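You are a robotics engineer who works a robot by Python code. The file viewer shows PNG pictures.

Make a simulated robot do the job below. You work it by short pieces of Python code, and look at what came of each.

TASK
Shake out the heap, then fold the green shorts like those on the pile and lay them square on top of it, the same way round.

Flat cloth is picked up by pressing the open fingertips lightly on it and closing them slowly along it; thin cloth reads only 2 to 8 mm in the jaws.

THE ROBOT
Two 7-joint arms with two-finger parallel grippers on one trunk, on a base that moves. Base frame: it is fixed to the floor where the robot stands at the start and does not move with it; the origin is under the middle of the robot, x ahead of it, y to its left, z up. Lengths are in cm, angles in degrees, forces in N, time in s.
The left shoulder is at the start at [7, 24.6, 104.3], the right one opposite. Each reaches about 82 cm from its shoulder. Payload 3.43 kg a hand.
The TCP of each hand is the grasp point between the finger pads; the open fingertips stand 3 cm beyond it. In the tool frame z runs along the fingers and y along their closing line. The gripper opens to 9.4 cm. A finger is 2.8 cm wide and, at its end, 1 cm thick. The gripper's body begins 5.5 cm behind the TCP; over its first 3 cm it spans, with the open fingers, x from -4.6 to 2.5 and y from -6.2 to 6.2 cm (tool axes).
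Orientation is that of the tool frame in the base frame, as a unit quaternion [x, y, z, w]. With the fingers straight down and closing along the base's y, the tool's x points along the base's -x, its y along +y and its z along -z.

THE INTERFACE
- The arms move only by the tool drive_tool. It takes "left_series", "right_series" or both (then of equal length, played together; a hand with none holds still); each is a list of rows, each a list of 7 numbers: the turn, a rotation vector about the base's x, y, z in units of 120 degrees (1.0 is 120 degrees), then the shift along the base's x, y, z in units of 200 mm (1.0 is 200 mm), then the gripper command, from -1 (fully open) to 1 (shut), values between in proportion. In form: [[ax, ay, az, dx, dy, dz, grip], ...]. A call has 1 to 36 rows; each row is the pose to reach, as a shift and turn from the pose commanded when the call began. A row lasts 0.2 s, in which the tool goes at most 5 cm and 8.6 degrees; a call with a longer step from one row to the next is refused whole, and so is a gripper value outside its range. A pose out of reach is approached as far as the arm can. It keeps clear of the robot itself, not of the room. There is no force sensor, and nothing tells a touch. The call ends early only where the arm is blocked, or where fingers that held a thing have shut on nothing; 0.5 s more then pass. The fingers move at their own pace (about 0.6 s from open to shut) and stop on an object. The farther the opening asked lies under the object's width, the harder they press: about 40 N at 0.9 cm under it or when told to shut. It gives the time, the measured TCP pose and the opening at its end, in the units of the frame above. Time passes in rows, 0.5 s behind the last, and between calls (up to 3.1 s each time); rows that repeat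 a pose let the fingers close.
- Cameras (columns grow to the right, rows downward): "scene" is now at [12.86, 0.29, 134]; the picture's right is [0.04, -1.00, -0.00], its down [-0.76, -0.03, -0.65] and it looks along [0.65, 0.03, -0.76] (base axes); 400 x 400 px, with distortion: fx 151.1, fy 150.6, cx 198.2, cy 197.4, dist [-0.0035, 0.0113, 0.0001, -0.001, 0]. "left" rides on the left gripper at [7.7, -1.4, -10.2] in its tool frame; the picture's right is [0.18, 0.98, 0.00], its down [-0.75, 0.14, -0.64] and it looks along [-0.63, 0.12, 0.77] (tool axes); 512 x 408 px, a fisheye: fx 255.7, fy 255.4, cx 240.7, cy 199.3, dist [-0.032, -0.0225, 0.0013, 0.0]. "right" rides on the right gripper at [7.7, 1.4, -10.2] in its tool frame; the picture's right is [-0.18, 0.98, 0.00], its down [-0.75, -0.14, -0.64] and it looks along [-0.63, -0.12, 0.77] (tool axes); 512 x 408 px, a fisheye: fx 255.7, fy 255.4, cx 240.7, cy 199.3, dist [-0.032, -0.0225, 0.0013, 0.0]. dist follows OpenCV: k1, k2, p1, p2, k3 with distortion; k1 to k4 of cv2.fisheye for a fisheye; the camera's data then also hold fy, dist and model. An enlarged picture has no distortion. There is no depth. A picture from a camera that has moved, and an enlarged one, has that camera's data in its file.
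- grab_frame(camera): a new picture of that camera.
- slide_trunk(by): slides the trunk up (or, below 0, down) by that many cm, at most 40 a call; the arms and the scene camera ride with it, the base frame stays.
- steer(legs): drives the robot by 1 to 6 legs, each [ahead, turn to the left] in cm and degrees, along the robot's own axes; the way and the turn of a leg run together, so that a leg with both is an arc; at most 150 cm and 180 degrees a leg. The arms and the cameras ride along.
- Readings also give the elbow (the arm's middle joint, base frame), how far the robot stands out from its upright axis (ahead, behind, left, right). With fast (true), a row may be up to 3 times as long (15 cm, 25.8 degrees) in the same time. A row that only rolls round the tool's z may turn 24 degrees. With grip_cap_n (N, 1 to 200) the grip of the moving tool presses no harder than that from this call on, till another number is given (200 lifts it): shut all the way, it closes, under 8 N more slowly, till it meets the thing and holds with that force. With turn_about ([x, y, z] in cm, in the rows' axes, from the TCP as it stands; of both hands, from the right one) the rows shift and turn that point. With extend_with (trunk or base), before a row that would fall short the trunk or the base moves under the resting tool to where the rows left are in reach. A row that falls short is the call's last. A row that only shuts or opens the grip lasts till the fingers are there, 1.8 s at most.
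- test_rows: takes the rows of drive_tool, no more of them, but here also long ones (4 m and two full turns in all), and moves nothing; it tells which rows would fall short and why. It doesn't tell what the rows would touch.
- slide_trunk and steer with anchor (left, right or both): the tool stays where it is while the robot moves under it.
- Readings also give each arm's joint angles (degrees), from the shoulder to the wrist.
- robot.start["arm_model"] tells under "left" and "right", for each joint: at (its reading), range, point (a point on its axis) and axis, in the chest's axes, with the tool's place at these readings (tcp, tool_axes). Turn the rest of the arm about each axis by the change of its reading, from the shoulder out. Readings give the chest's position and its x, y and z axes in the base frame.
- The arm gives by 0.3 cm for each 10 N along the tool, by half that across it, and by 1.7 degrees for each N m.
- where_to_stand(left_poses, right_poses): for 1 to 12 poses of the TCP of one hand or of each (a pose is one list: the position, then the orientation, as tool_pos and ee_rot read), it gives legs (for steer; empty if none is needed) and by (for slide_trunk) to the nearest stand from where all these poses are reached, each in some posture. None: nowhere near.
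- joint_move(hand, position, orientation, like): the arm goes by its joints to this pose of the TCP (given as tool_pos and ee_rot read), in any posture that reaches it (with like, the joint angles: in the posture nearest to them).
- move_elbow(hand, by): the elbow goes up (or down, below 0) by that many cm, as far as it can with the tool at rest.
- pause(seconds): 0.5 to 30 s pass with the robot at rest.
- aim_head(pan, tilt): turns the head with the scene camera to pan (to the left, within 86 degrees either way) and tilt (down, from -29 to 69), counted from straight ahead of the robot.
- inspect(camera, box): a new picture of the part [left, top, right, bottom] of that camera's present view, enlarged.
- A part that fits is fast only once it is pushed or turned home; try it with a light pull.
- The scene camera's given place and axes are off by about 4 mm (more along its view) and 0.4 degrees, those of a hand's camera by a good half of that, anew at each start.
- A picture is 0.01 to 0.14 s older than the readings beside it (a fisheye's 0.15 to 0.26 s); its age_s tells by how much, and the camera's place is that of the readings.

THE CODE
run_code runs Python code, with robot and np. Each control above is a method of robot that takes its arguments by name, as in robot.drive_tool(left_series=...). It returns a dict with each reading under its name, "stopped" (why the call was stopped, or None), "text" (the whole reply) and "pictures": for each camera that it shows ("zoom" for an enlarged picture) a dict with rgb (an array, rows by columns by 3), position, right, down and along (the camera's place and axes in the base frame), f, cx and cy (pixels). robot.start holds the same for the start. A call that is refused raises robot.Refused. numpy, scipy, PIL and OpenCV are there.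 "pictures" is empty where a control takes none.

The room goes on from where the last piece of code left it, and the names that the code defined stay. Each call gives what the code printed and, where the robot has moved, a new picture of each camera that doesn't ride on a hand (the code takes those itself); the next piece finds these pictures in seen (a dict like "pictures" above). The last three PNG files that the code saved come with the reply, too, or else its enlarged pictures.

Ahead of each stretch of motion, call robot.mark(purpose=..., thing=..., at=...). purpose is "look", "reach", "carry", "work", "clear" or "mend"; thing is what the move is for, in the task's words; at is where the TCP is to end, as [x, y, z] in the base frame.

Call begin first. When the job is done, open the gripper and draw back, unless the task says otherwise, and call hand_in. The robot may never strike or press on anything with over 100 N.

Request:
begin()

```text
The code runs in /workdir/runs/start0.
clock: 0.0
left_tool_pos: [53.88, 21.74, 108.53]
left_ee_rot: [0.0, 1.0, 0.0, 0.0]
left_opening: 9.41
left_joint angles: [154.6, 14.9, 22.4, 77.8, 8.6, -100.3, 48.8]
left_elbow: [21.6, 31.0, 128.7]
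right_tool_pos: [38.36, -18.29, 107.12]
right_ee_rot: [0.0, 1.0, 0.001, 0.002]
right_opening: 9.41
right_joint angles: [151.0, 49.5, 60.9, 115.1, -10.4, -115.2, 95.2]
right_elbow: [18.3, -45.0, 121.8]
trunk travel left (down, up): [-62.3, 21.7]
robot x, y, heading: [0.15, -0.27, 0.1]
stands out: [60.0, 27.0, 38.0, 52.0]
chest position: [0.02, -0.01, 104.32]
chest axes: [[1.0, 0.0, -0.0002], [0.0, 1.0, 0.0001], [0.0002, -0.0001, 1.0]]
head pan, tilt: [2.2, 49.3]
at 0 s; pictures: scene
```

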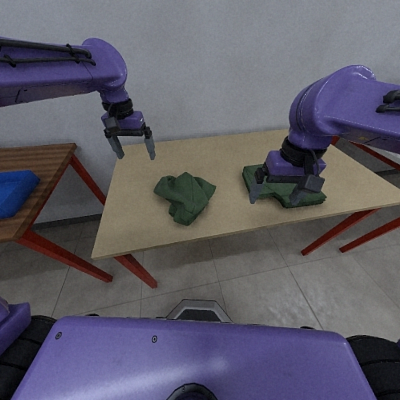

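```python
import json
from PIL import Image
print(robot.start.keys())
print({k:v for k,v in robot.start.items() if k not in('pictures','text')})
def save(p,name,s=1):
    im=Image.fromarray(p['rgb'])
    if s!=1: im=im.resize((im.width*s,im.height*s),Image.LANCZOS)
    im.save(name)
z=robot.inspect(camera='scene',box=[130,130,350,260]); p=z['pictures']['zoom']; print({k:v for k,v in p.items() if k!='rgb'},p['rgb'].shape); save(p,'z1.png')
l=robot.grab_frame(camera='left'); save(l['pictures']['left'],'l.png',2)
r=robot.grab_frame(camera='right'); save(r['pictures']['right'],'r.png',2)
print({k:v for k,v in r['pictures']['right'].items() if k!='rgb'})
```

```text
dict_keys(['stopped', 'text', 'clock', 'left_tool_pos', 'left_ee_rot', 'left_opening', 'left_joint angles', 'left_elbow', 'right_tool_pos', 'right_ee_rot', 'right_opening', 'right_joint angles', 'right_elbow', 'trunk travel left (down, up)', 'robot x, y, heading', 'stands out', 'chest position', 'chest axes', 'head pan, tilt', 'pictures', 'arm_model'])
{'stopped': None, 'clock': 0.0, 'left_tool_pos': [53.88, 21.74, 108.53], 'left_ee_rot': [0.0, 1.0, 0.0, 0.0], 'left_opening': 9.41, 'left_joint angles': [154.6, 14.9, 22.4, 77.8, 8.6, -100.3, 48.8], 'left_elbow': [21.6, 31.0, 128.7], 'right_tool_pos': [38.36, -18.29, 107.12], 'right_ee_rot': [0.0, 1.0, 0.001, 0.002], 'right_opening': 9.41, 'right_joint angles': [151.0, 49.5, 60.9, 115.1, -10.4, -115.2, 95.2], 'right_elbow': [18.3, -45.0, 121.8], 'trunk travel left (down, up)': [-62.3, 21.7], 'robot x, y, heading': [0.15, -0.27, 0.1], 'stands out': [60.0, 27.0, 38.0, 52.0], 'chest position': [0.02, -0.01, 104.32], 'chest axes': [[1.0, 0.0, -0.0002], [0.0, 1.0, 0.0001], [0.0002, -0.0001, 1.0]], 'head pan, tilt': [2.2, 49.3], 'arm_model': {'left': {'at': [154.62, 14.91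, 22.36, 77.77, 8.59, -100.28, 48.77], 'range': [[-66.0, 170.0], [-23.0, 147.0], [-147.0, 147.0], [2.0, 144.0], [-164.0, 164.0], [-164.0, 164.0], [-172.0, 172.0]], 'point': [[6.98, 17.71, 0.01], [6.98, 24.64, 0.01], [10.58, 26.87, 7.59], [21.57, 31.0, 24.37], [32.34, 28.71, 25.86], [53.84, 21.77, 23.23], [53.84, 21.77, 17.73]], 'axis': [[0.0, -1.0, 0.0001], [-0.9036, 0.0, 0.4284], [-0.414, -0.2573, -0.8732], [0.2419, 0.8936, -0.378], [-0.9453, 0.3049, 0.1158], [-0.6516, -0.57, 0.5004], [-0.0003, 0.0009, 1.0]], 'slides': [False, False, False, False, False, False, False], 'tcp': [53.84, 21.76, 4.23], 'tool_axes': [[-1.0, 0.0003, -0.0003], [0.0003, 1.0, -0.0009], [0.0003, -0.0009, -1.0]]}, 'right': {'at': [150.96, 49.51, 60.91, 115.13, -10.4, -115.15, 95.21], 'range': [[-66.0, 170.0], [-23.0, 147.0], [-147.0, 147.0], [2.0, 144.0], [-164.0, 164.0], [-164.0, 164.0], [-172.0, 172.0]], 'point': [[6.98, -17.7, 0.01], [6.98, -24.62, 0.01], [9.72, -31.23, 4.94], [18.32, -44.95, 17.48], [25.92, -37.33, 20.2], [38.27, -18.29, 21.82], [38.28, -18.29, 16.32]], 'axis': [[0.0, -1.0, 0.0001], [0.8744, 0.0, -0.4852], [0.3151, -0.7604, 0.5679], [-0.5848, 0.3157, 0.7472], [0.5429, 0.8368, 0.0713], [0.8638, 0.0797, -0.4974], [0.0031, 0.0014, -1.0]], 'slides': [False, False, False, False, False, False, False], 'tcp': [38.33, -18.27, 2.82], 'tool_axes': [[-1.0, -0.0005, -0.0031], [-0.0005, 1.0, 0.0014], [0.0031, 0.0014, -1.0]]}}}
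{'position': array([ 12.86,   0.29, 134.  ]), 'right': array([ 3.850e-02, -9.993e-01, -1.000e-04]), 'down': array([-0.758 , -0.0292, -0.6516]), 'along': array([ 0.6512,  0.0252, -0.7585]), 'f': 275.6, 'cx': 124.3, 'cy': 204.3, 'age_s': 0.032} (400, 400, 3)
{'position': array([ 30.57, -16.92, 117.32]), 'right': array([0.1831, 0.9831, 0.0014]), 'down': array([ 0.7518, -0.1409,  0.6442]), 'along': array([ 0.6335, -0.1168, -0.7649]), 'f': 255.7, 'cx': 240.7, 'cy': 199.3, 'fy': 255.4, 'dist': array([-0.032 , -0.0225,  0.0013,  0.    ]), 'model': 'fisheye', 'age_s': 0.217}
at 0 s; pictures: z1.png, l.png, r.png
```

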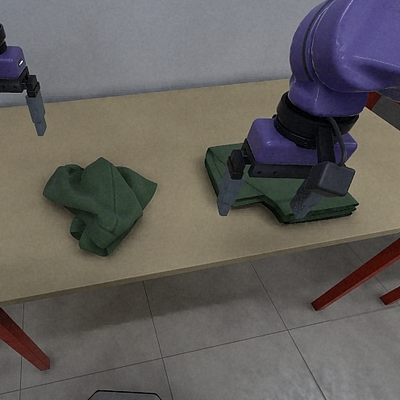

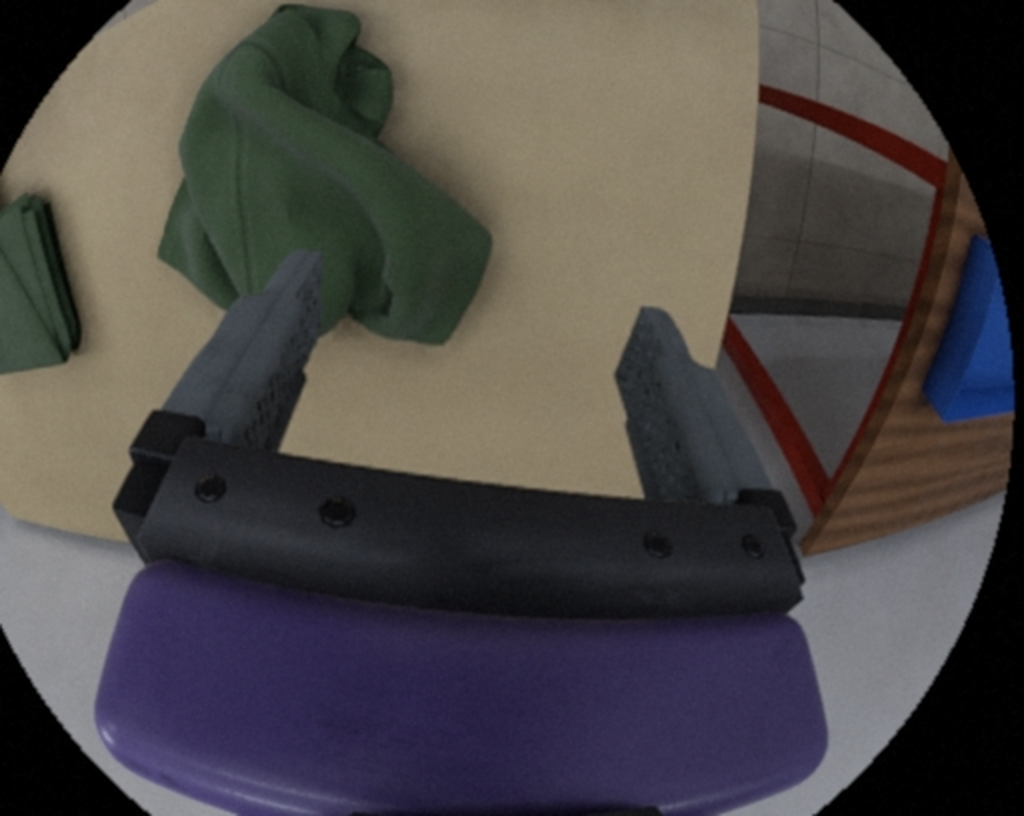

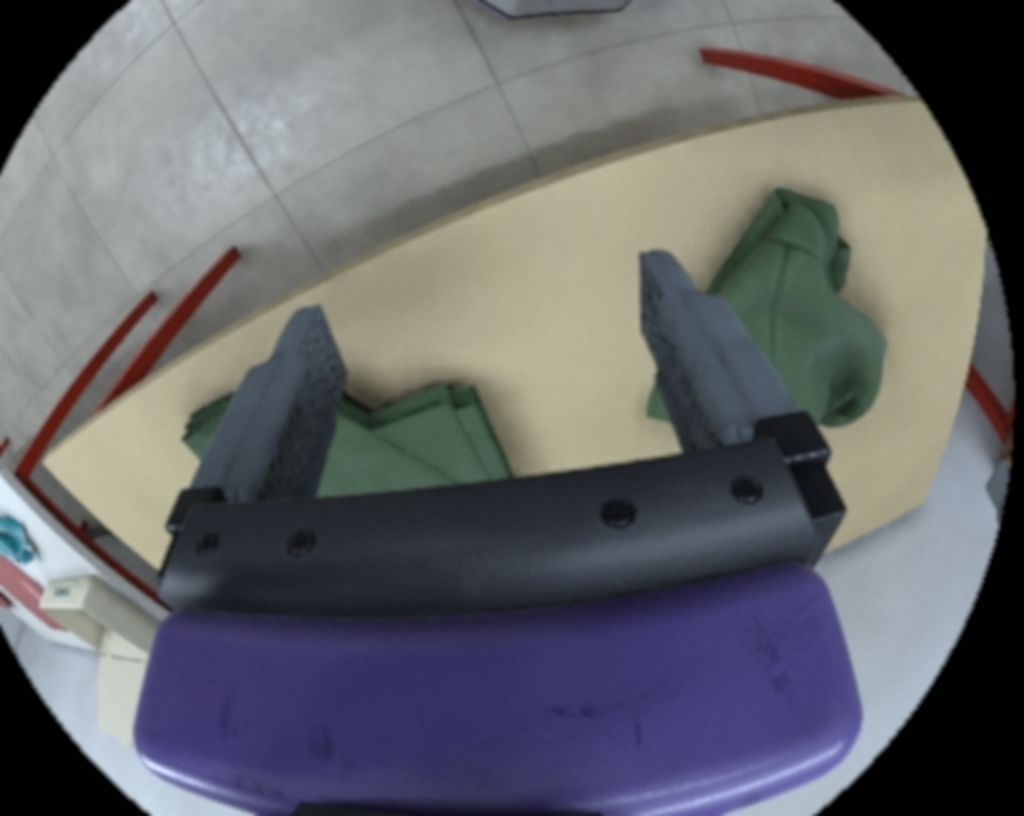

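```python
import cv2
from scipy.spatial.transform import Rotation as Rot
np.set_printoptions(precision=2,suppress=True)
def ray(p,u,v):
    K=np.array([[p['f'],0,p['cx']],[0,p.get('fy',p['f']),p['cy']],[0,0,1.]])
    pt=np.array([[[u,v]]],float)
    if p.get('model')=='fisheye':
        x,y=cv2.fisheye.undistortPoints(pt,K,np.array(p['dist'],float))[0,0]
    elif 'dist' in p:
        x,y=cv2.undistortPoints(pt,K,np.array(p['dist'],float))[0,0]
    else:
        x,y=(u-p['cx'])/p['f'],(v-p['cy'])/p.get('fy',p['f'])
    d=x*np.array(p['right'])+y*np.array(p['down'])+np.array(p['along'])
    return np.array(p['position'],float),d/np.linalg.norm(d)
def onz(p,u,v,z):
    o,d=ray(p,u,v); return o+d*(z-o[2])/d[2]
def tri(*obs):
    A=np.zeros((3,3));b=np.zeros(3);rs=[ray(*o) for o in obs]
    for o,d in rs:
        M=np.eye(3)-np.outer(d,d);A+=M;b+=M@o
    X=np.linalg.solve(A,b)
    return X,[round(float(np.linalg.norm(np.cross(X-o,d))),2) for o,d in rs]
def proj(p,X):
    X=np.atleast_2d(np.array(X,float))-np.array(p['position'])
    c=np.stack([X@np.array(p['right']),X@np.array(p['down']),X@np.array(p['along'])],1)
    fx,fy=p['f'],p.get('fy',p['f'])
    if p.get('model')=='fisheye':
        r=np.hypot(c[:,0],c[:,1])+1e-9;th=np.arctan2(r,c[:,2]);k=p['dist']
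        td=th*(1+k[0]*th**2+k[1]*th**4+k[2]*th**6+k[3]*th**8)
        return np.stack([fx*td*c[:,0]/r+p['cx'],fy*td*c[:,1]/r+p['cy']],1)
    x=c[:,0]/c[:,2];y=c[:,1]/c[:,2]
    if 'dist' in p:
        k1,k2,p1,p2,k3=p['dist'];r2=x*x+y*y;s=1+k1*r2+k2*r2**2+k3*r2**3
        x,y=x*s+2*p1*x*y+p2*(r2+2*x*x),y*s+p1*(r2+2*y*y)+2*p2*x*y
    return np.stack([fx*x+p['cx'],fy*y+p['cy']],1)
def ortho(p,z,xr,yr,s=12,grid=5,name=None):
    # top view, up = +x, right = -y
    xs=np.arange(xr[1],xr[0],-1/s);ys=np.arange(yr[1],yr[0],-1/s)
    X,Y=np.meshgrid(xs,ys,indexing='ij')
    uv=proj(p,np.stack([X.ravel(),Y.ravel(),np.full(X.size,z)],1)).astype(np.float32).reshape(X.shape+(2,))
    im=cv2.remap(np.ascontiguousarray(p['rgb']),uv[...,0],uv[...,1],cv2.INTER_CUBIC)
    im=np.clip(255*(im/255.)**0.7,0,255).astype(np.uint8)
    if grid:
        for x in range(int(np.ceil(xr[0]/grid))*grid,int(xr[1])+1,grid):
            r=int(round((xr[1]-x)*s));cv2.putText(im,str(x),(0,r+4),0,0.4,(255,0,0),1)
            for y in range(int(np.ceil(yr[0]/grid))*grid,int(yr[1])+1,grid):
                c=int(round((yr[1]-y)*s));cv2.drawMarker(im,(c,r),(255,255,0),cv2.MARKER_CROSS,5,1)
        for y in range(int(np.ceil(yr[0]/grid))*grid,int(yr[1])+1,grid):
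            c=int(round((yr[1]-y)*s));cv2.putText(im,str(y),(c-10,12),0,0.4,(255,0,0),1)
    if name: Image.fromarray(im).save(name)
    return im
def saveg(p,name,s=2,g=0.7):
    im=np.clip(255*(p['rgb']/255.)**g,0,255).astype(np.uint8)
    im=Image.fromarray(im);im.resize((im.width*s,im.height*s),Image.BICUBIC).save(name)
S0=robot.start['pictures']['scene'];L0=l['pictures']['left'];R0=r['pictures']['right']
zh=robot.inspect(camera='scene',box=[145,160,225,240])['pictures']['zoom'];saveg(zh,'zh.png')
zp=robot.inspect(camera='scene',box=[235,135,335,235])['pictures']['zoom'];saveg(zp,'zp.png')
save(S0,'s.png',3)
print(tri((S0,92,257),(R0,920/2,98/2)))
print(tri((S0,119,146),(R0,928/2,500/2),(L0,716/2,367/2)))
print(tri((z['pictures']['zoom'],157,184),(R0,648/2,415/2),(L0,160/2,255/2)))
```

```text
(array([34.47, 49.96, 60.71]), [2.14, 2.14])
(array([ 63.71,  30.06, 100.05]), [3.88, 9.17, 7.42])
(array([66.12, -6.47, 80.67]), [0.13, 0.01, 0.13])
at 0 s; pictures: zh.png, zp.png, s.png
```

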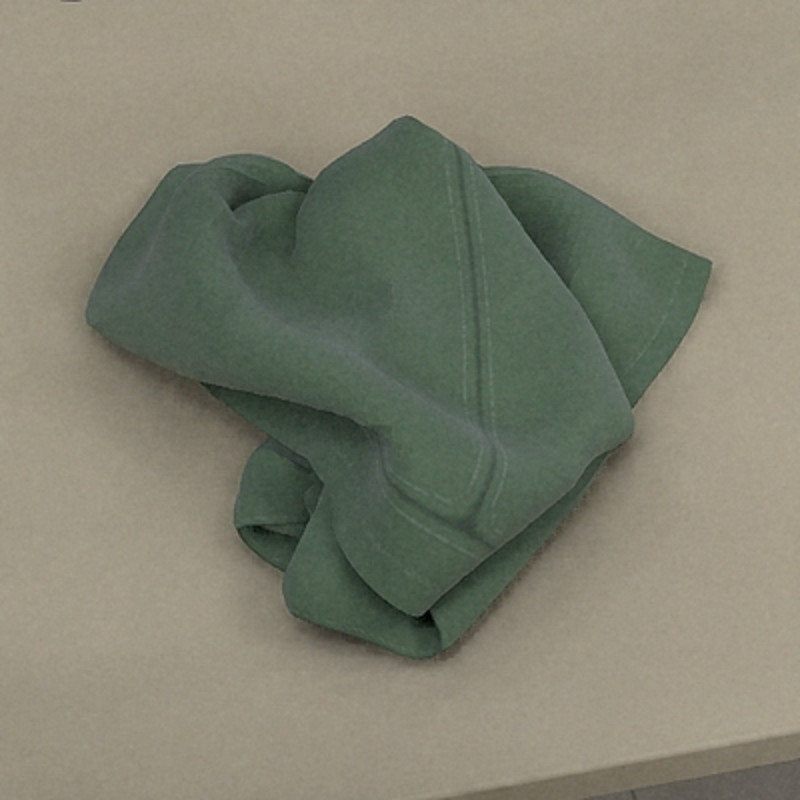

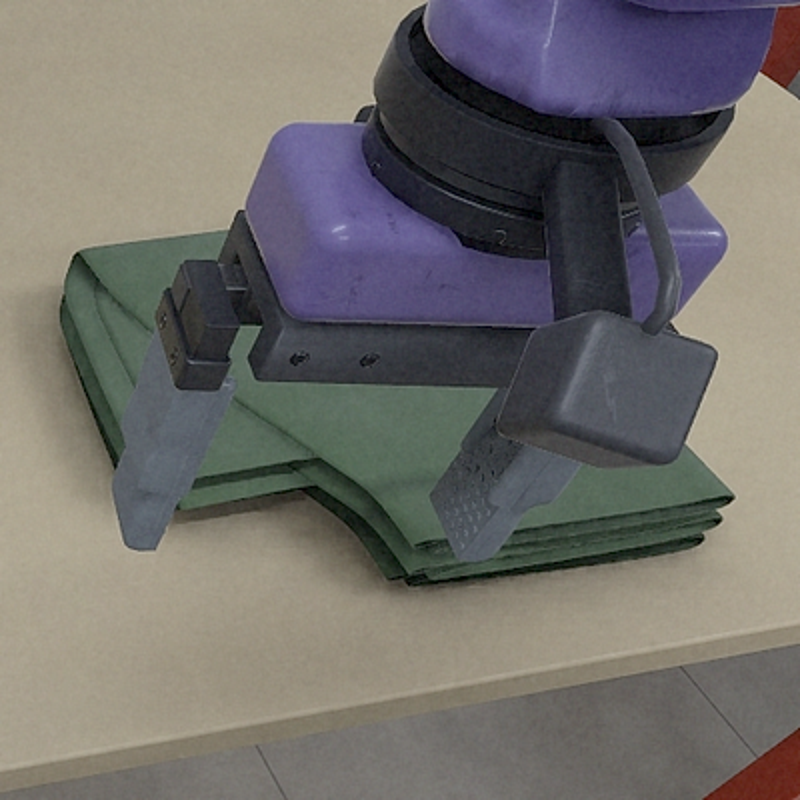

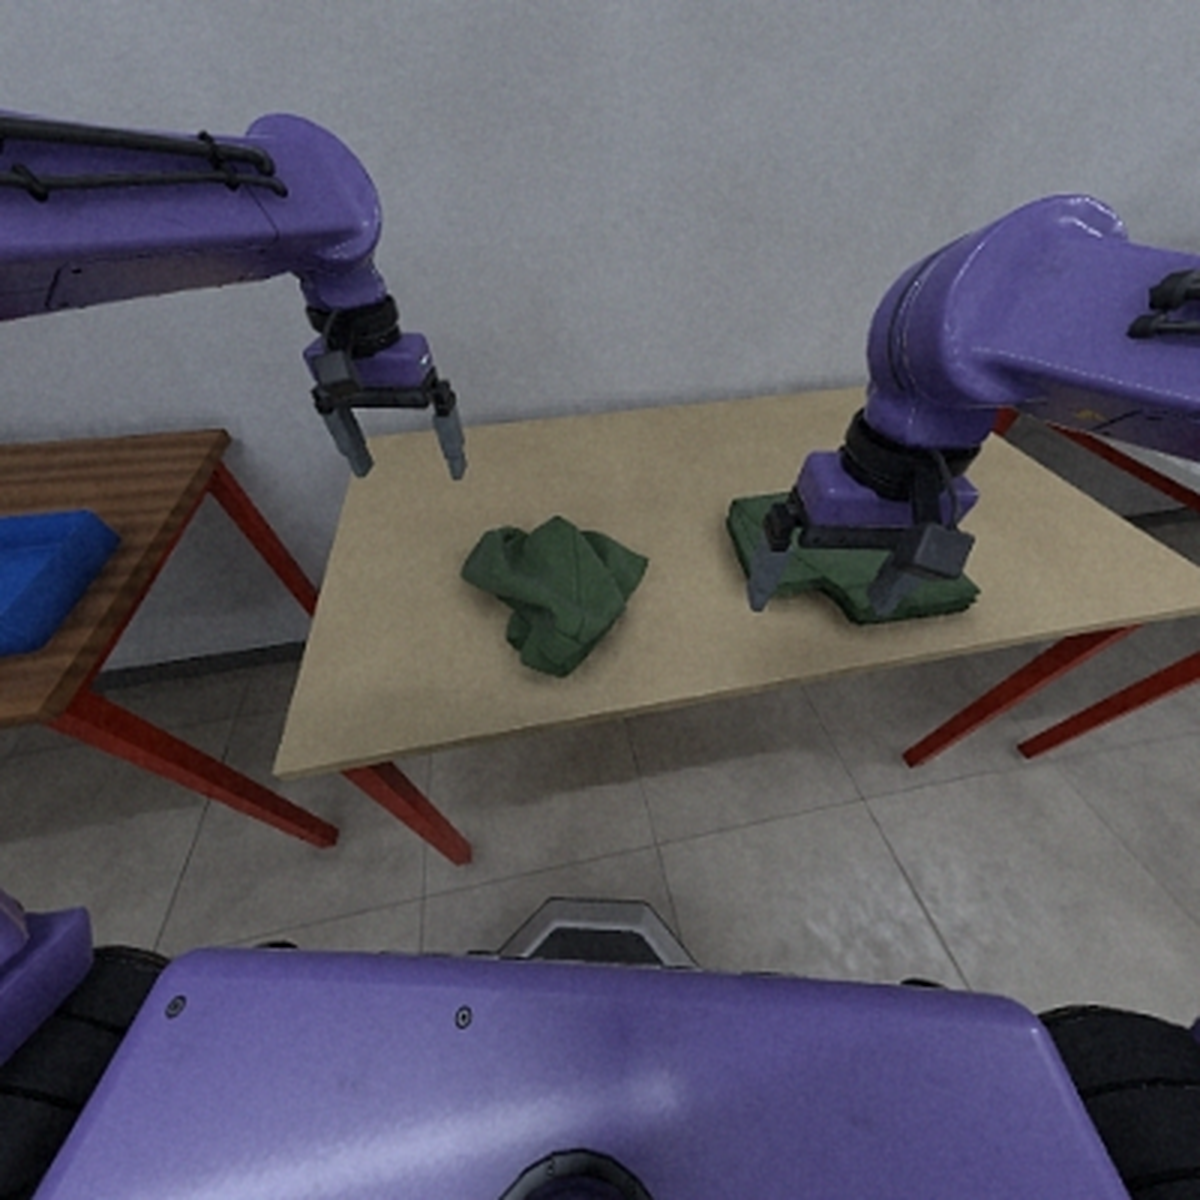

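```python
a=robot.inspect(camera='right',box=[70,160,290,280])['pictures']['zoom'];saveg(a,'a.png')
b=robot.inspect(camera='left',box=[0,80,100,200])['pictures']['zoom'];saveg(b,'b.png')
for zz in (74,76,78,80):
    print(zz,onz(S0,92,257.5,zz),onz(L0,358,184,zz),onz(R0,464,250,zz),onz(R0,21,228,zz),onz(S0,133,0,zz)[:0], onz(R0,460,49,zz))
ims=[ortho(p,78,(30,110),(-90,50),s=6,grid=10) for p in (S0,L0,R0)]
Image.fromarray(np.vstack(ims)).save('o.png')
```

```text
74 [31.91 42.31 74.  ] [73.35 53.47 74.  ] [114.65  70.4   74.  ] [  65.12 -107.12   74.  ] [] [32.36 32.51 74.  ]
76 [31.27 40.91 76.  ] [72.13 51.99 76.  ] [110.77  66.37  76.  ] [  63.52 -102.96   76.  ] [] [32.28 30.22 76.  ]
78 [30.64 39.51 78.  ] [70.92 50.51 78.  ] [106.88  62.34  78.  ] [ 61.93 -98.79  78.  ] [] [32.2  27.94 78.  ]
80 [30.   38.11 80.  ] [69.71 49.03 80.  ] [103.   58.3  80. ] [ 60.33 -94.63  80.  ] [] [32.11 25.66 80.  ]
at 0 s; pictures: a.png, b.png, o.png
```

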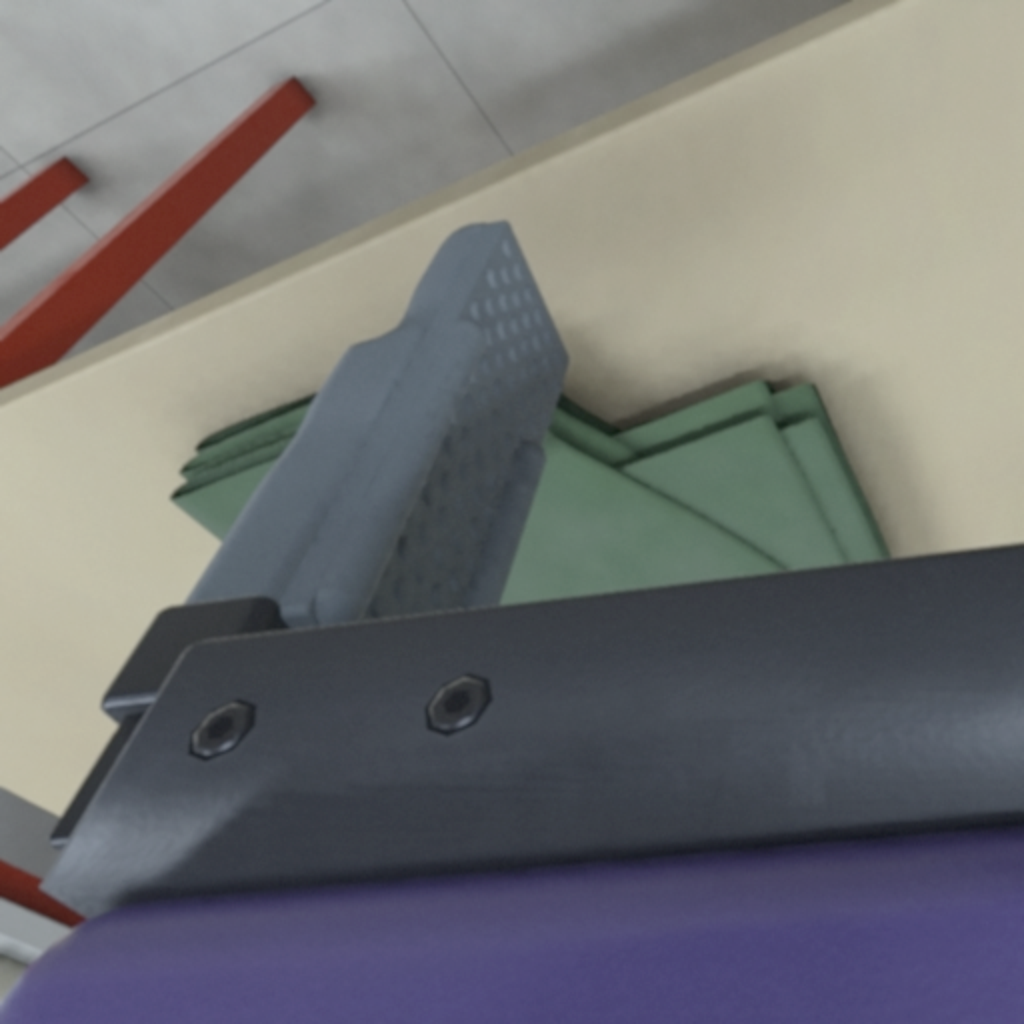

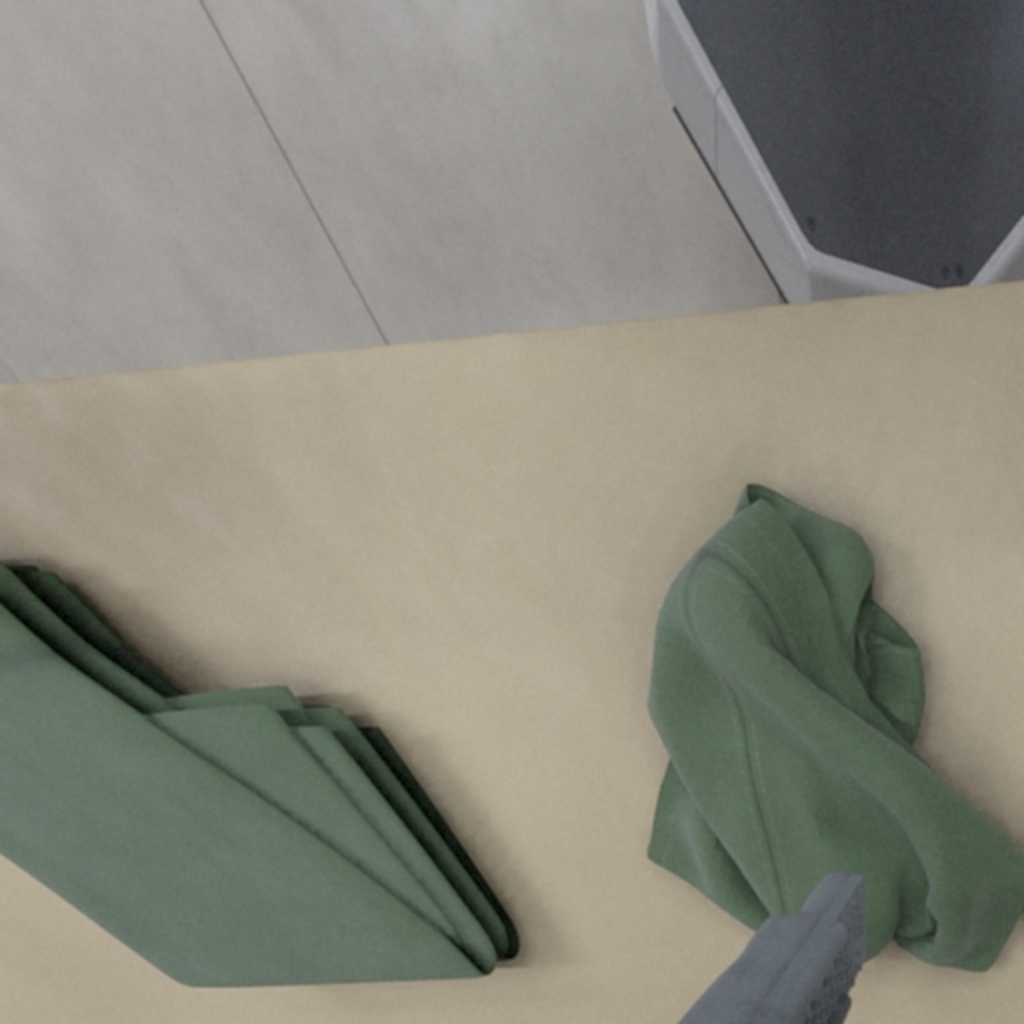

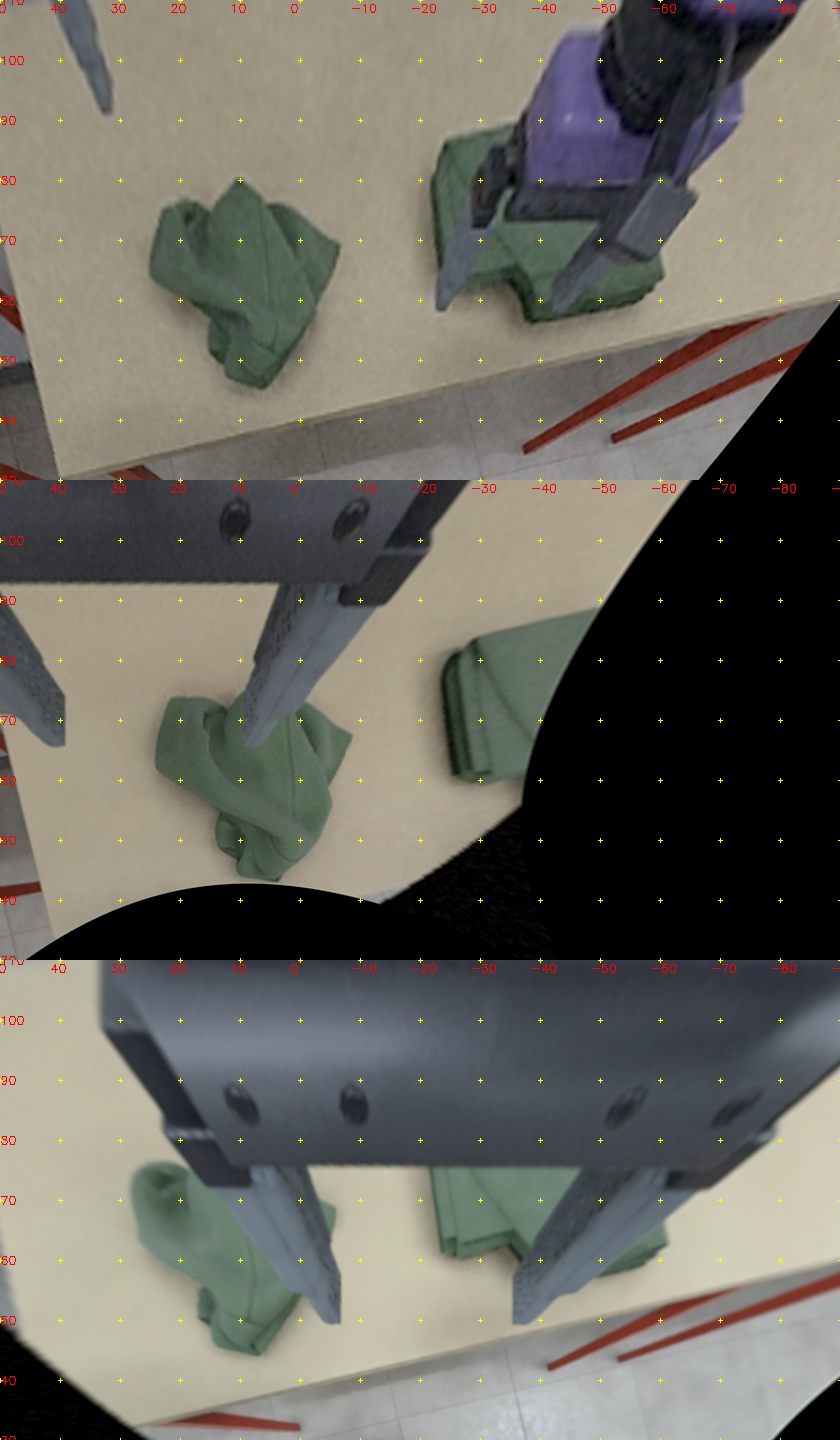

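```python
for nm,box in (('a',[0,90,50,200]),('b',[0,60,160,260])):
    try:
        a=robot.inspect(camera='left',box=box)['pictures']['zoom'];saveg(a,nm+'.png');print({k:v for k,v in a.items() if k!='rgb'})
        globals()['ZL'+nm]=a
    except Exception as e: print(e)
ims=[ortho(p,81,(45,100),(-75,-15),s=12,grid=5) for p in (ZLb,zp)]
Image.fromarray(np.hstack(ims)).save('o.png')
```

```text
{'position': array([ 46.23,  20.36, 118.75]), 'right': array([-0.18,  0.98, -0.  ]), 'down': array([0.75, 0.14, 0.64]), 'along': array([ 0.63,  0.12, -0.77]), 'f': 574.1, 'cx': 1063.9, 'cy': 496.4, 'age_s': 0.221}
{'position': array([ 46.23,  20.36, 118.75]), 'right': array([-0.18,  0.98, -0.  ]), 'down': array([0.75, 0.14, 0.64]), 'along': array([ 0.63,  0.12, -0.77]), 'f': 200.5, 'cx': 429.9, 'cy': 429.9, 'age_s': 0.221}
at 0 s; pictures: a.png, b.png, o.png
```

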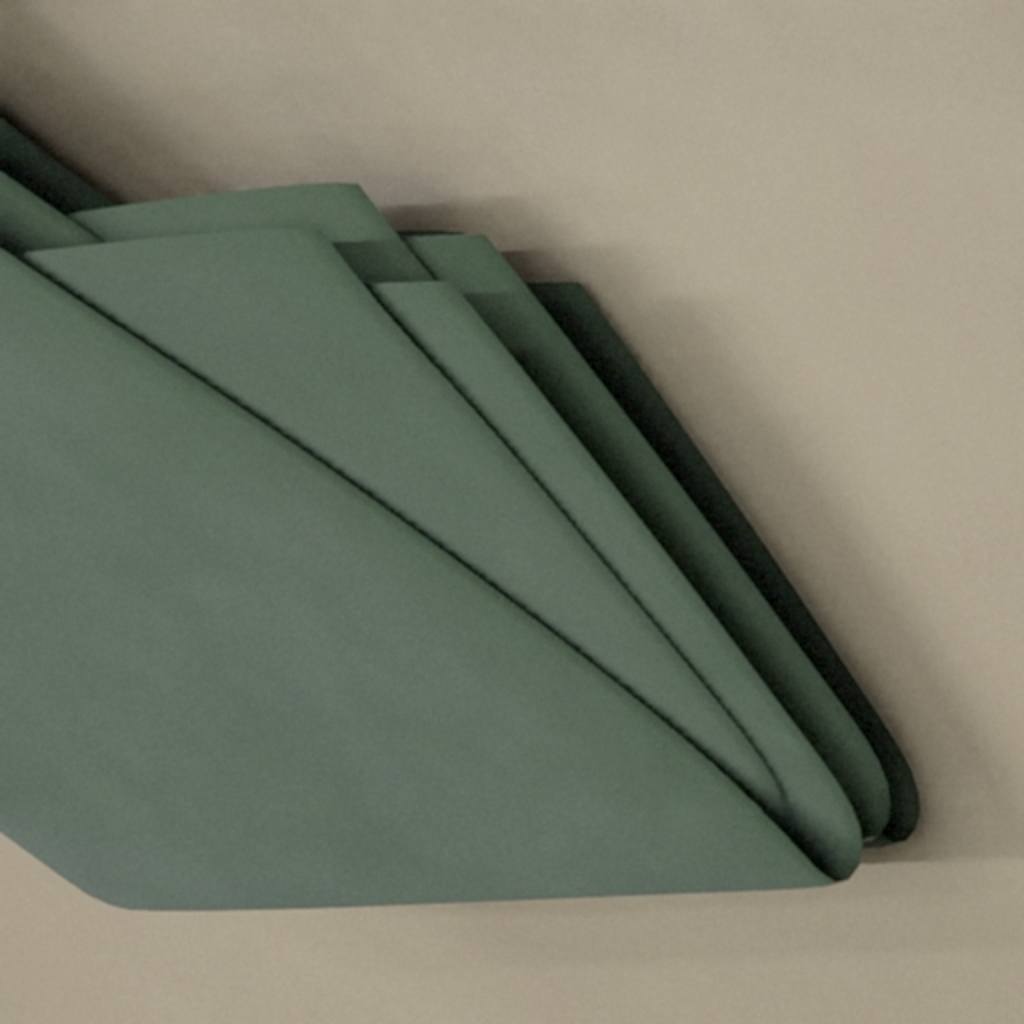

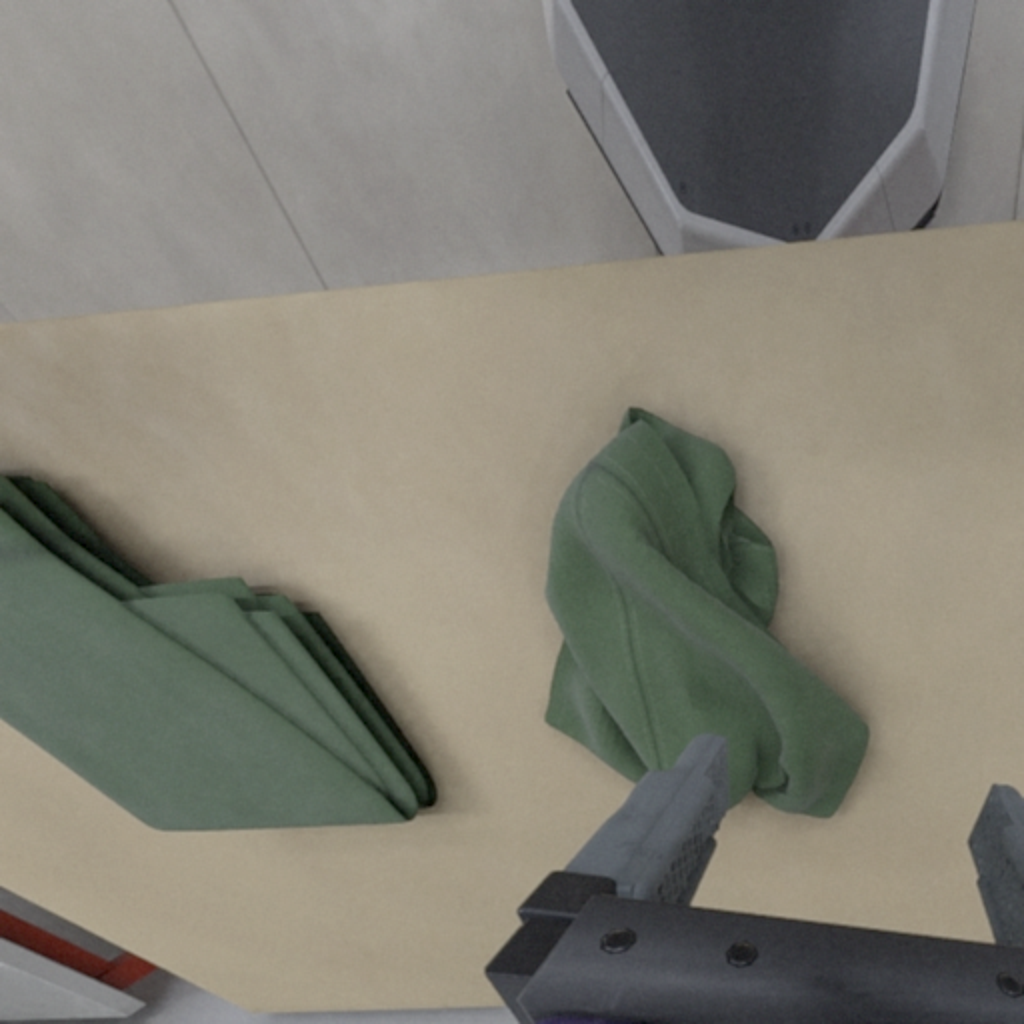

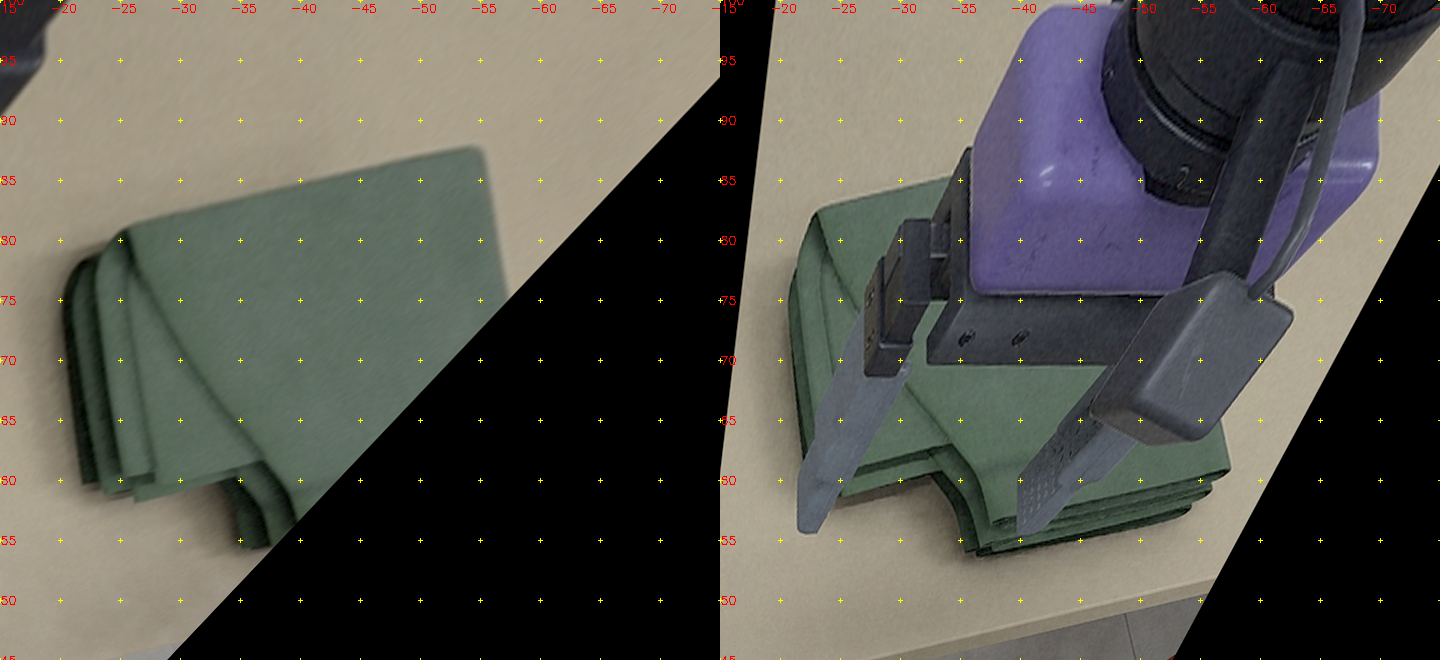

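```python
ZHL=robot.inspect(camera='left',box=[75,0,250,175])['pictures']['zoom'];saveg(ZHL,'a.png',g=0.6)
ZHR=robot.inspect(camera='right',box=[325,85,455,220])['pictures']['zoom'];saveg(ZHR,'b.png',g=0.8)
ZHS=robot.inspect(camera='scene',box=[152,166,219,233])['pictures']['zoom'];saveg(ZHS,'c.png',s=3,g=0.6)
```

```text
at 0 s; pictures: a.png, b.png, c.png
```

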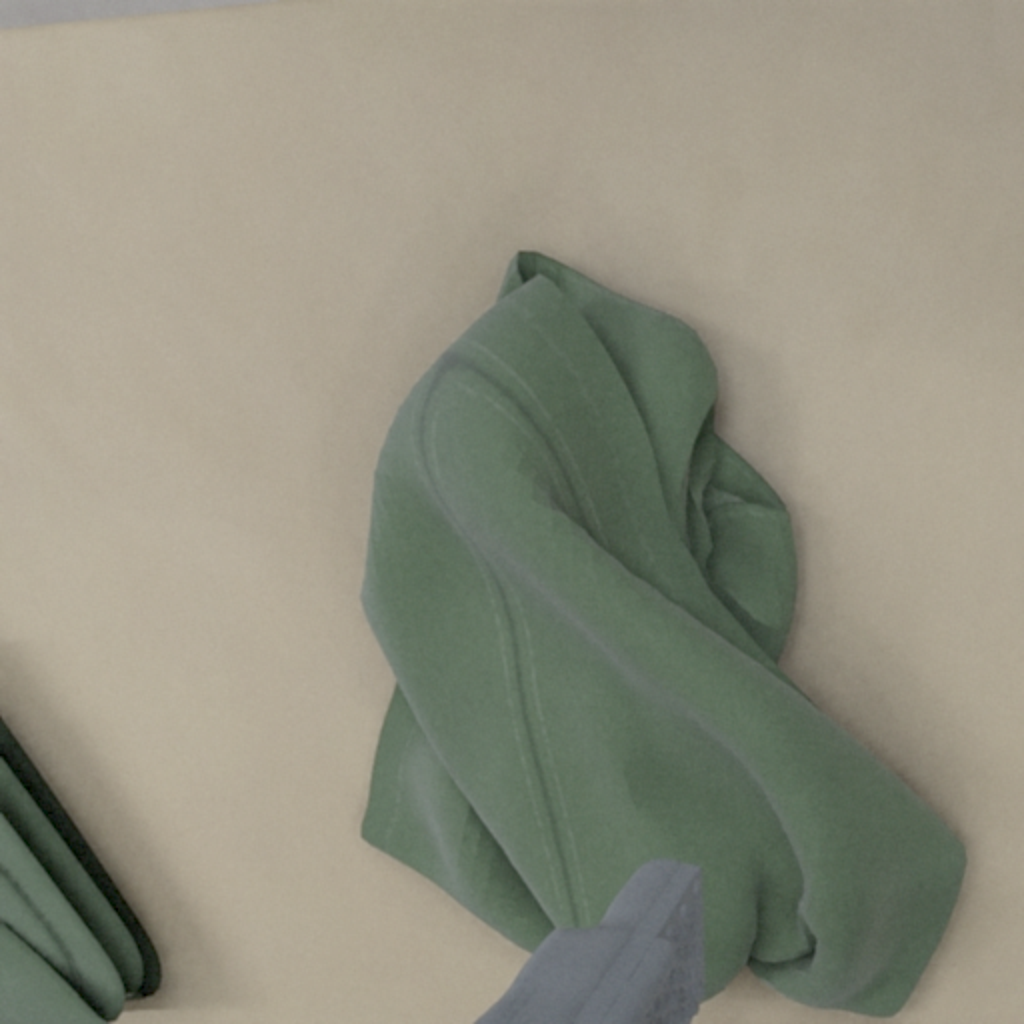

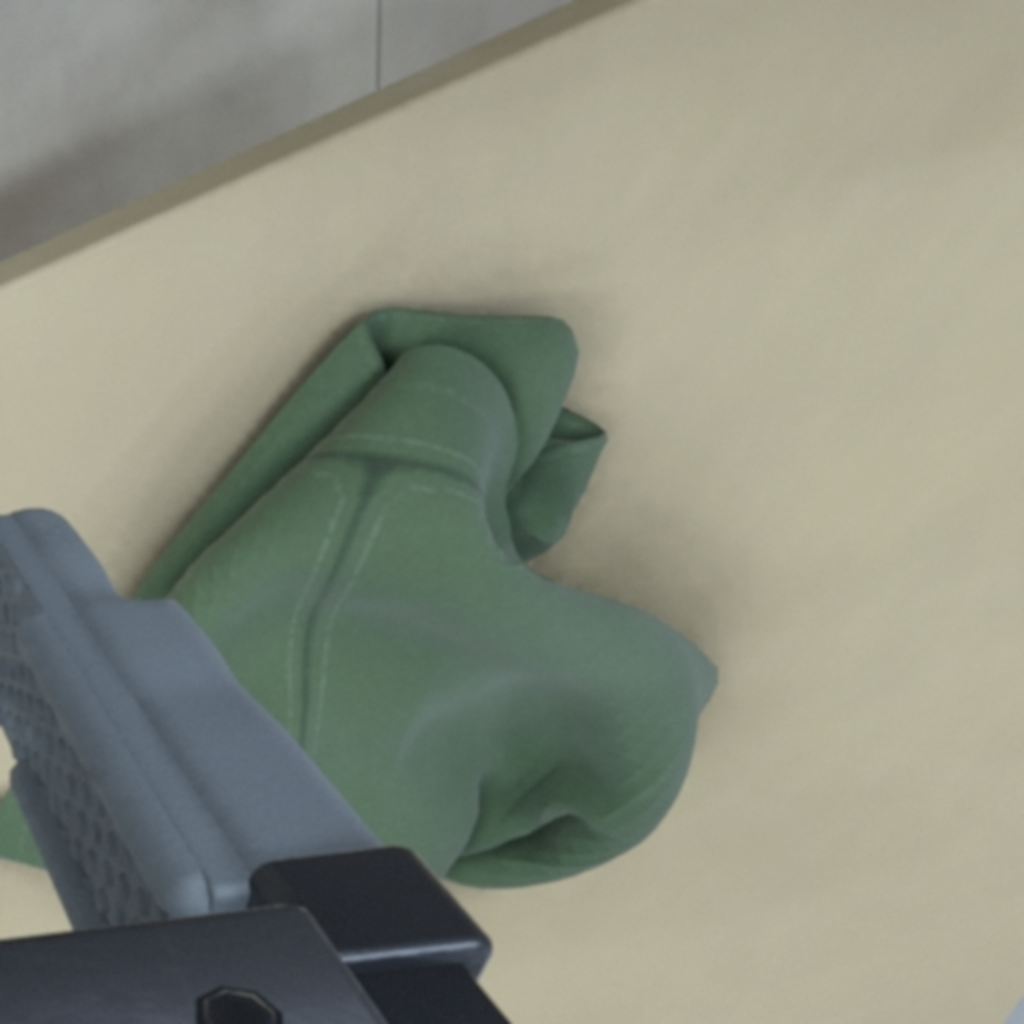

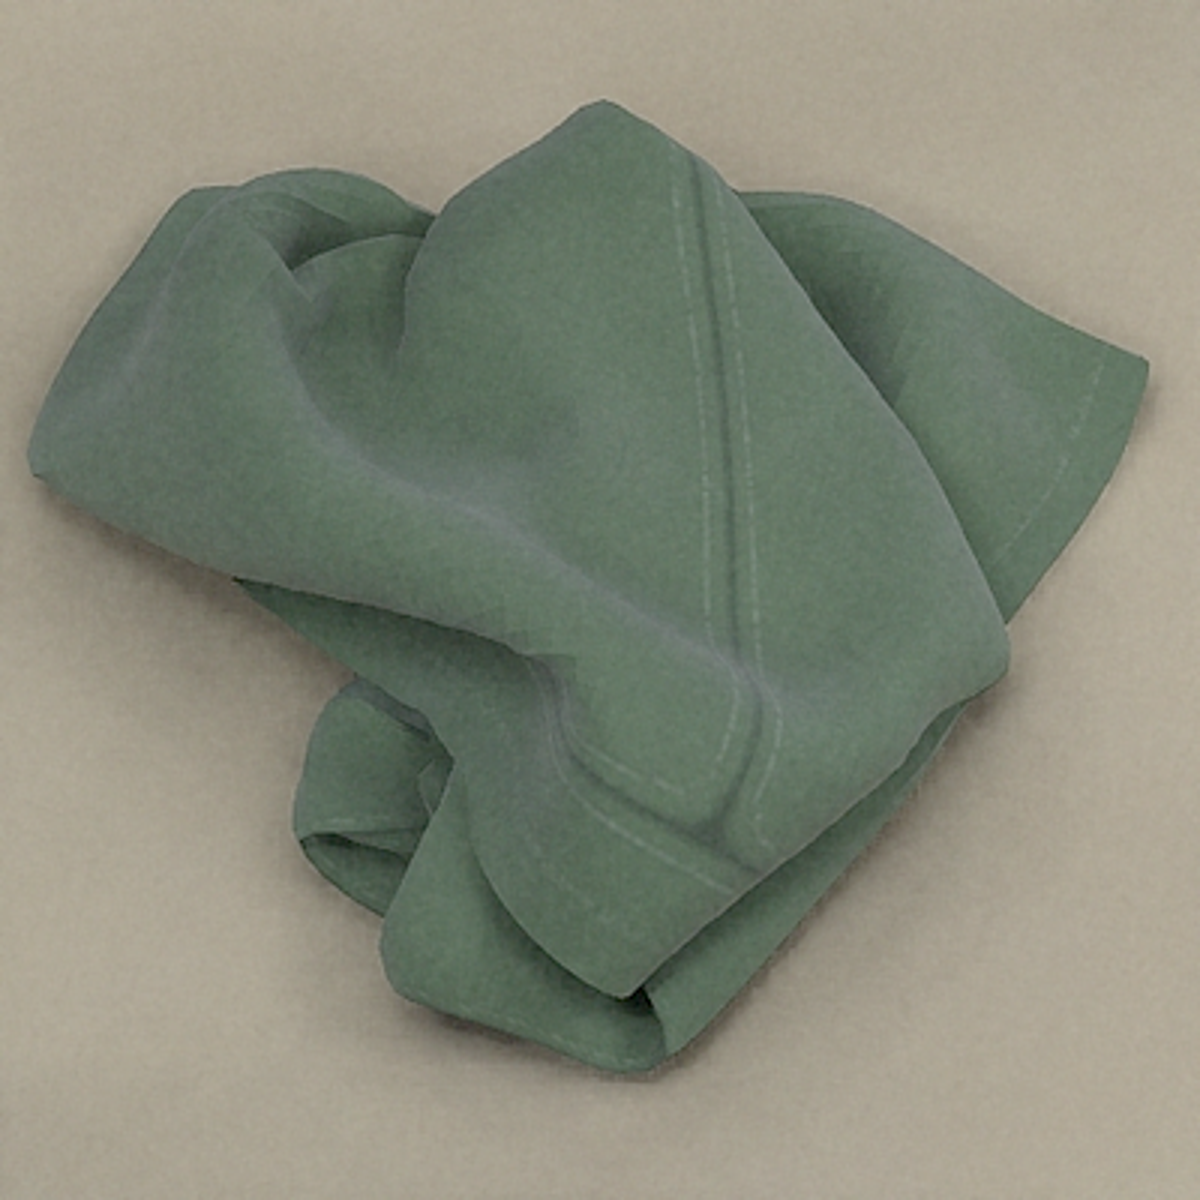

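```python
def C(u,v): return (ZHS,u/3,v/3)
def A(u,v): return (ZHL,u/2,v/2)
def B(u,v): return (ZHR,u/2,v/2)
print('junction',tri(C(712,828),A(448,362),B(378,463)))
print('band tip',tri(C(625,995),A(540,275)))
print('hemcorner',tri(C(1147,360),A(362,835)))
print('left tip',tri(C(30,465),A(965,855),B(717,675)))
print('loop',tri(C(298,835),A(785,510),B(605,437)))
print('lowfold',tri(C(660,1060),A(520,255),B(372,317)))
print('lowcorner',tri(C(392,985),A(690,325),B(565,322)))
print('rightbend',tri(C(1008,660),A(362,595)))
for zz in (78,80,82,84):
    X=onz(*C(235,578),zz);print(zz,X,proj(ZHL,X)*2,proj(ZHR,X)*2)
for zz in (80,82,84,86):
    X=onz(*C(420,710),zz);print(zz,X,proj(ZHL,X)*2,proj(ZHR,X)*2)
# table edge: near edge line from three cameras
for zz in (77,78,79,80):
    e1=[onz(zh,u/2,v/2,zz) for u,v in ((420,797),(798,731))]
    e2=[onz(ZLb,u/2,v/2,zz) for u,v in ((5,324),(1020,221))]
    e3=[onz(ZHR,u/2,v/2,zz) for u,v in ((2,286),(640,1))]
    th=np.radians(12.8);n=np.array([np.cos(th),np.sin(th),0]);t=np.array([-np.sin(th),np.cos(th),0])
    print(zz,[[(round(p@n,2),round(p@t,1)) for p in e] for e in (e1,e2,e3)])
```

```text
junction (array([46.62,  4.07, 85.36]), [0.18, 0.01, 0.17])
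band tip (array([44.02,  6.07, 82.69]), [0.18, 0.18])
hemcorner (array([65.88, -6.5 , 81.1 ]), [0.07, 0.07])
left tip (array([61.25, 23.85, 80.77]), [0.26, 0.16, 0.12])
loop (array([48.74, 14.16, 81.67]), [0.09, 0.13, 0.05])
lowfold (array([43.36,  5.13, 81.2 ]), [0.07, 0.12, 0.16])
lowcorner (array([44.25, 10.98, 82.28]), [0.27, 0.09, 0.21])
rightbend (array([54.56, -2.63, 81.98]), [0.06, 0.06])
78 [59.74 18.22 78.  ] [[862.83 786.69]] [[541.37 634.09]]
80 [58.07 17.58 80.  ] [[850.06 763.03]] [[572.31 625.83]]
82 [56.39 16.94 82.  ] [[835.3  735.67]] [[607.2  616.51]]
84 [54.72 16.3  84.  ] [[818.05 703.69]] [[646.84 605.93]]
80 [53.91 12.13 80.  ] [[738.22 643.75]] [[467.27 558.15]]
82 [52.39 11.69 82.  ] [[717.28 608.63]] [[501.25 546.62]]
84 [50.87 11.25 84.  ] [[692.6  567.23]] [[539.97 533.48]]
86 [49.35 10.81 86.  ] [[663.08 517.72]] [[584.49 518.38]]
77 [[(np.float64(39.5), np.float64(-3.0)), (np.float64(39.5), np.float64(-18.8))], [(np.float64(37.67), np.float64(-44.9)), (np.float64(36.45), np.float64(19.4))], [(np.float64(38.69), np.float64(-15.0)), (np.float64(38.55), np.float64(5.1))]]
78 [[(np.float64(39.03), np.float64(-3.0)), (np.float64(39.03), np.float64(-18.6))], [(np.float64(37.96), np.float64(-43.6)), (np.float64(36.76), np.float64(19.1))], [(np.float64(38.38), np.float64(-15.2)), (np.float64(38.24), np.float64(4.4))]]
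79 [[(np.float64(38.56), np.float64(-3.0)), (np.float64(38.56), np.float64(-18.3))], [(np.float64(38.24), np.float64(-42.3)), (np.float64(37.08), np.float64(18.9))], [(np.float64(38.06), np.float64(-15.4)), (np.float64(37.93), np.float64(3.7))]]
80 [[(np.float64(38.09), np.float64(-3.0)), (np.float64(38.09), np.float64(-18.0))], [(np.float64(38.53), np.float64(-41.0)), (np.float64(37.39), np.float64(18.7))], [(np.float64(37.75), np.float64(-15.6)), (np.float64(37.62), np.float64(3.0))]]
at 0 s; pictures: none, as the robot has not moved
```

```python
TH=np.radians(12.8);NU=np.array([np.cos(TH),np.sin(TH),0]);NV=np.array([-np.sin(TH),np.cos(TH),0]);NZ=np.array([0,0,1.])
def uv(X): X=np.array(X,float);return np.stack([X@NU,X@NV,X[...,2]],-1)
def xy(u,v,z): return u*NU+v*NV+z*NZ
ZRP=robot.inspect(camera='right',box=[70,160,290,280])['pictures']['zoom']
def T(*o):
    X,e=tri(*o);return X,uv(X),e
print('far left top',T((zp,78/2,252/2),(ZLa,832/2,882/2)))
print('step',T((zp,318/2,459/2),(ZLa,25/2,253/2),(ZRP,618/2,466/2)))
print('near right top',T((zp,735/2,498/2),(ZRP,172/2,496/2)))
print('near right bottom',T((zp,705/2,542/2),(ZRP,197/2,447/2)))
print('hem outer',T((ZLa,445/2,282/2),(ZRP,818/2,418/2)))
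print('hem outer inner layer',T((ZLa,322/2,231/2),(ZRP,768/2,415/2)))
for zz in (83,84,85):
    print(zz,'far right',uv(onz(ZLa,115/2,905/2,zz)),'near left',uv(onz(zp,412/2,545/2,zz)))
print(uv(onz(L0,358,184,80)),uv(onz(S0,92,257.5,80)),uv(onz(R0,464,250,80)),uv(onz(R0,21,228,80)))
```

```text
far left top (array([ 78.29, -21.72,  84.1 ]), array([ 71.54, -38.52,  84.1 ]), [0.05, 0.05])
step (array([ 60.64, -32.72,  83.39]), array([ 51.88, -45.34,  83.39]), [0.08, 0.13, 0.13])
near right top (array([ 55.46, -51.14,  86.88]), array([ 42.75, -62.16,  86.88]), [0.04, 0.04])
near right bottom (array([ 56.58, -53.27,  81.97]), array([ 43.37, -64.48,  81.97]), [0.1, 0.1])
hem outer (array([ 59.46, -22.7 ,  83.23]), array([ 52.96, -35.31,  83.23]), [0.07, 0.07])
hem outer inner layer (array([ 58.73, -24.91,  83.33]), array([ 51.76, -37.3 ,  83.33]), [0.04, 0.04])
83 far right [ 72.29 -68.42  83.  ] near left [ 45.46 -47.38  83.  ]
84 far right [ 71.66 -66.24  84.  ] near left [ 44.82 -46.51  84.  ]
85 far right [ 71.02 -64.06  85.  ] near left [ 44.17 -45.63  85.  ]
[78.84 32.37 80.  ] [37.7  30.51 80.  ] [113.36  34.04  80.  ] [  37.87 -105.65   80.  ]
at 0 s; pictures: 014_zoom.png
```

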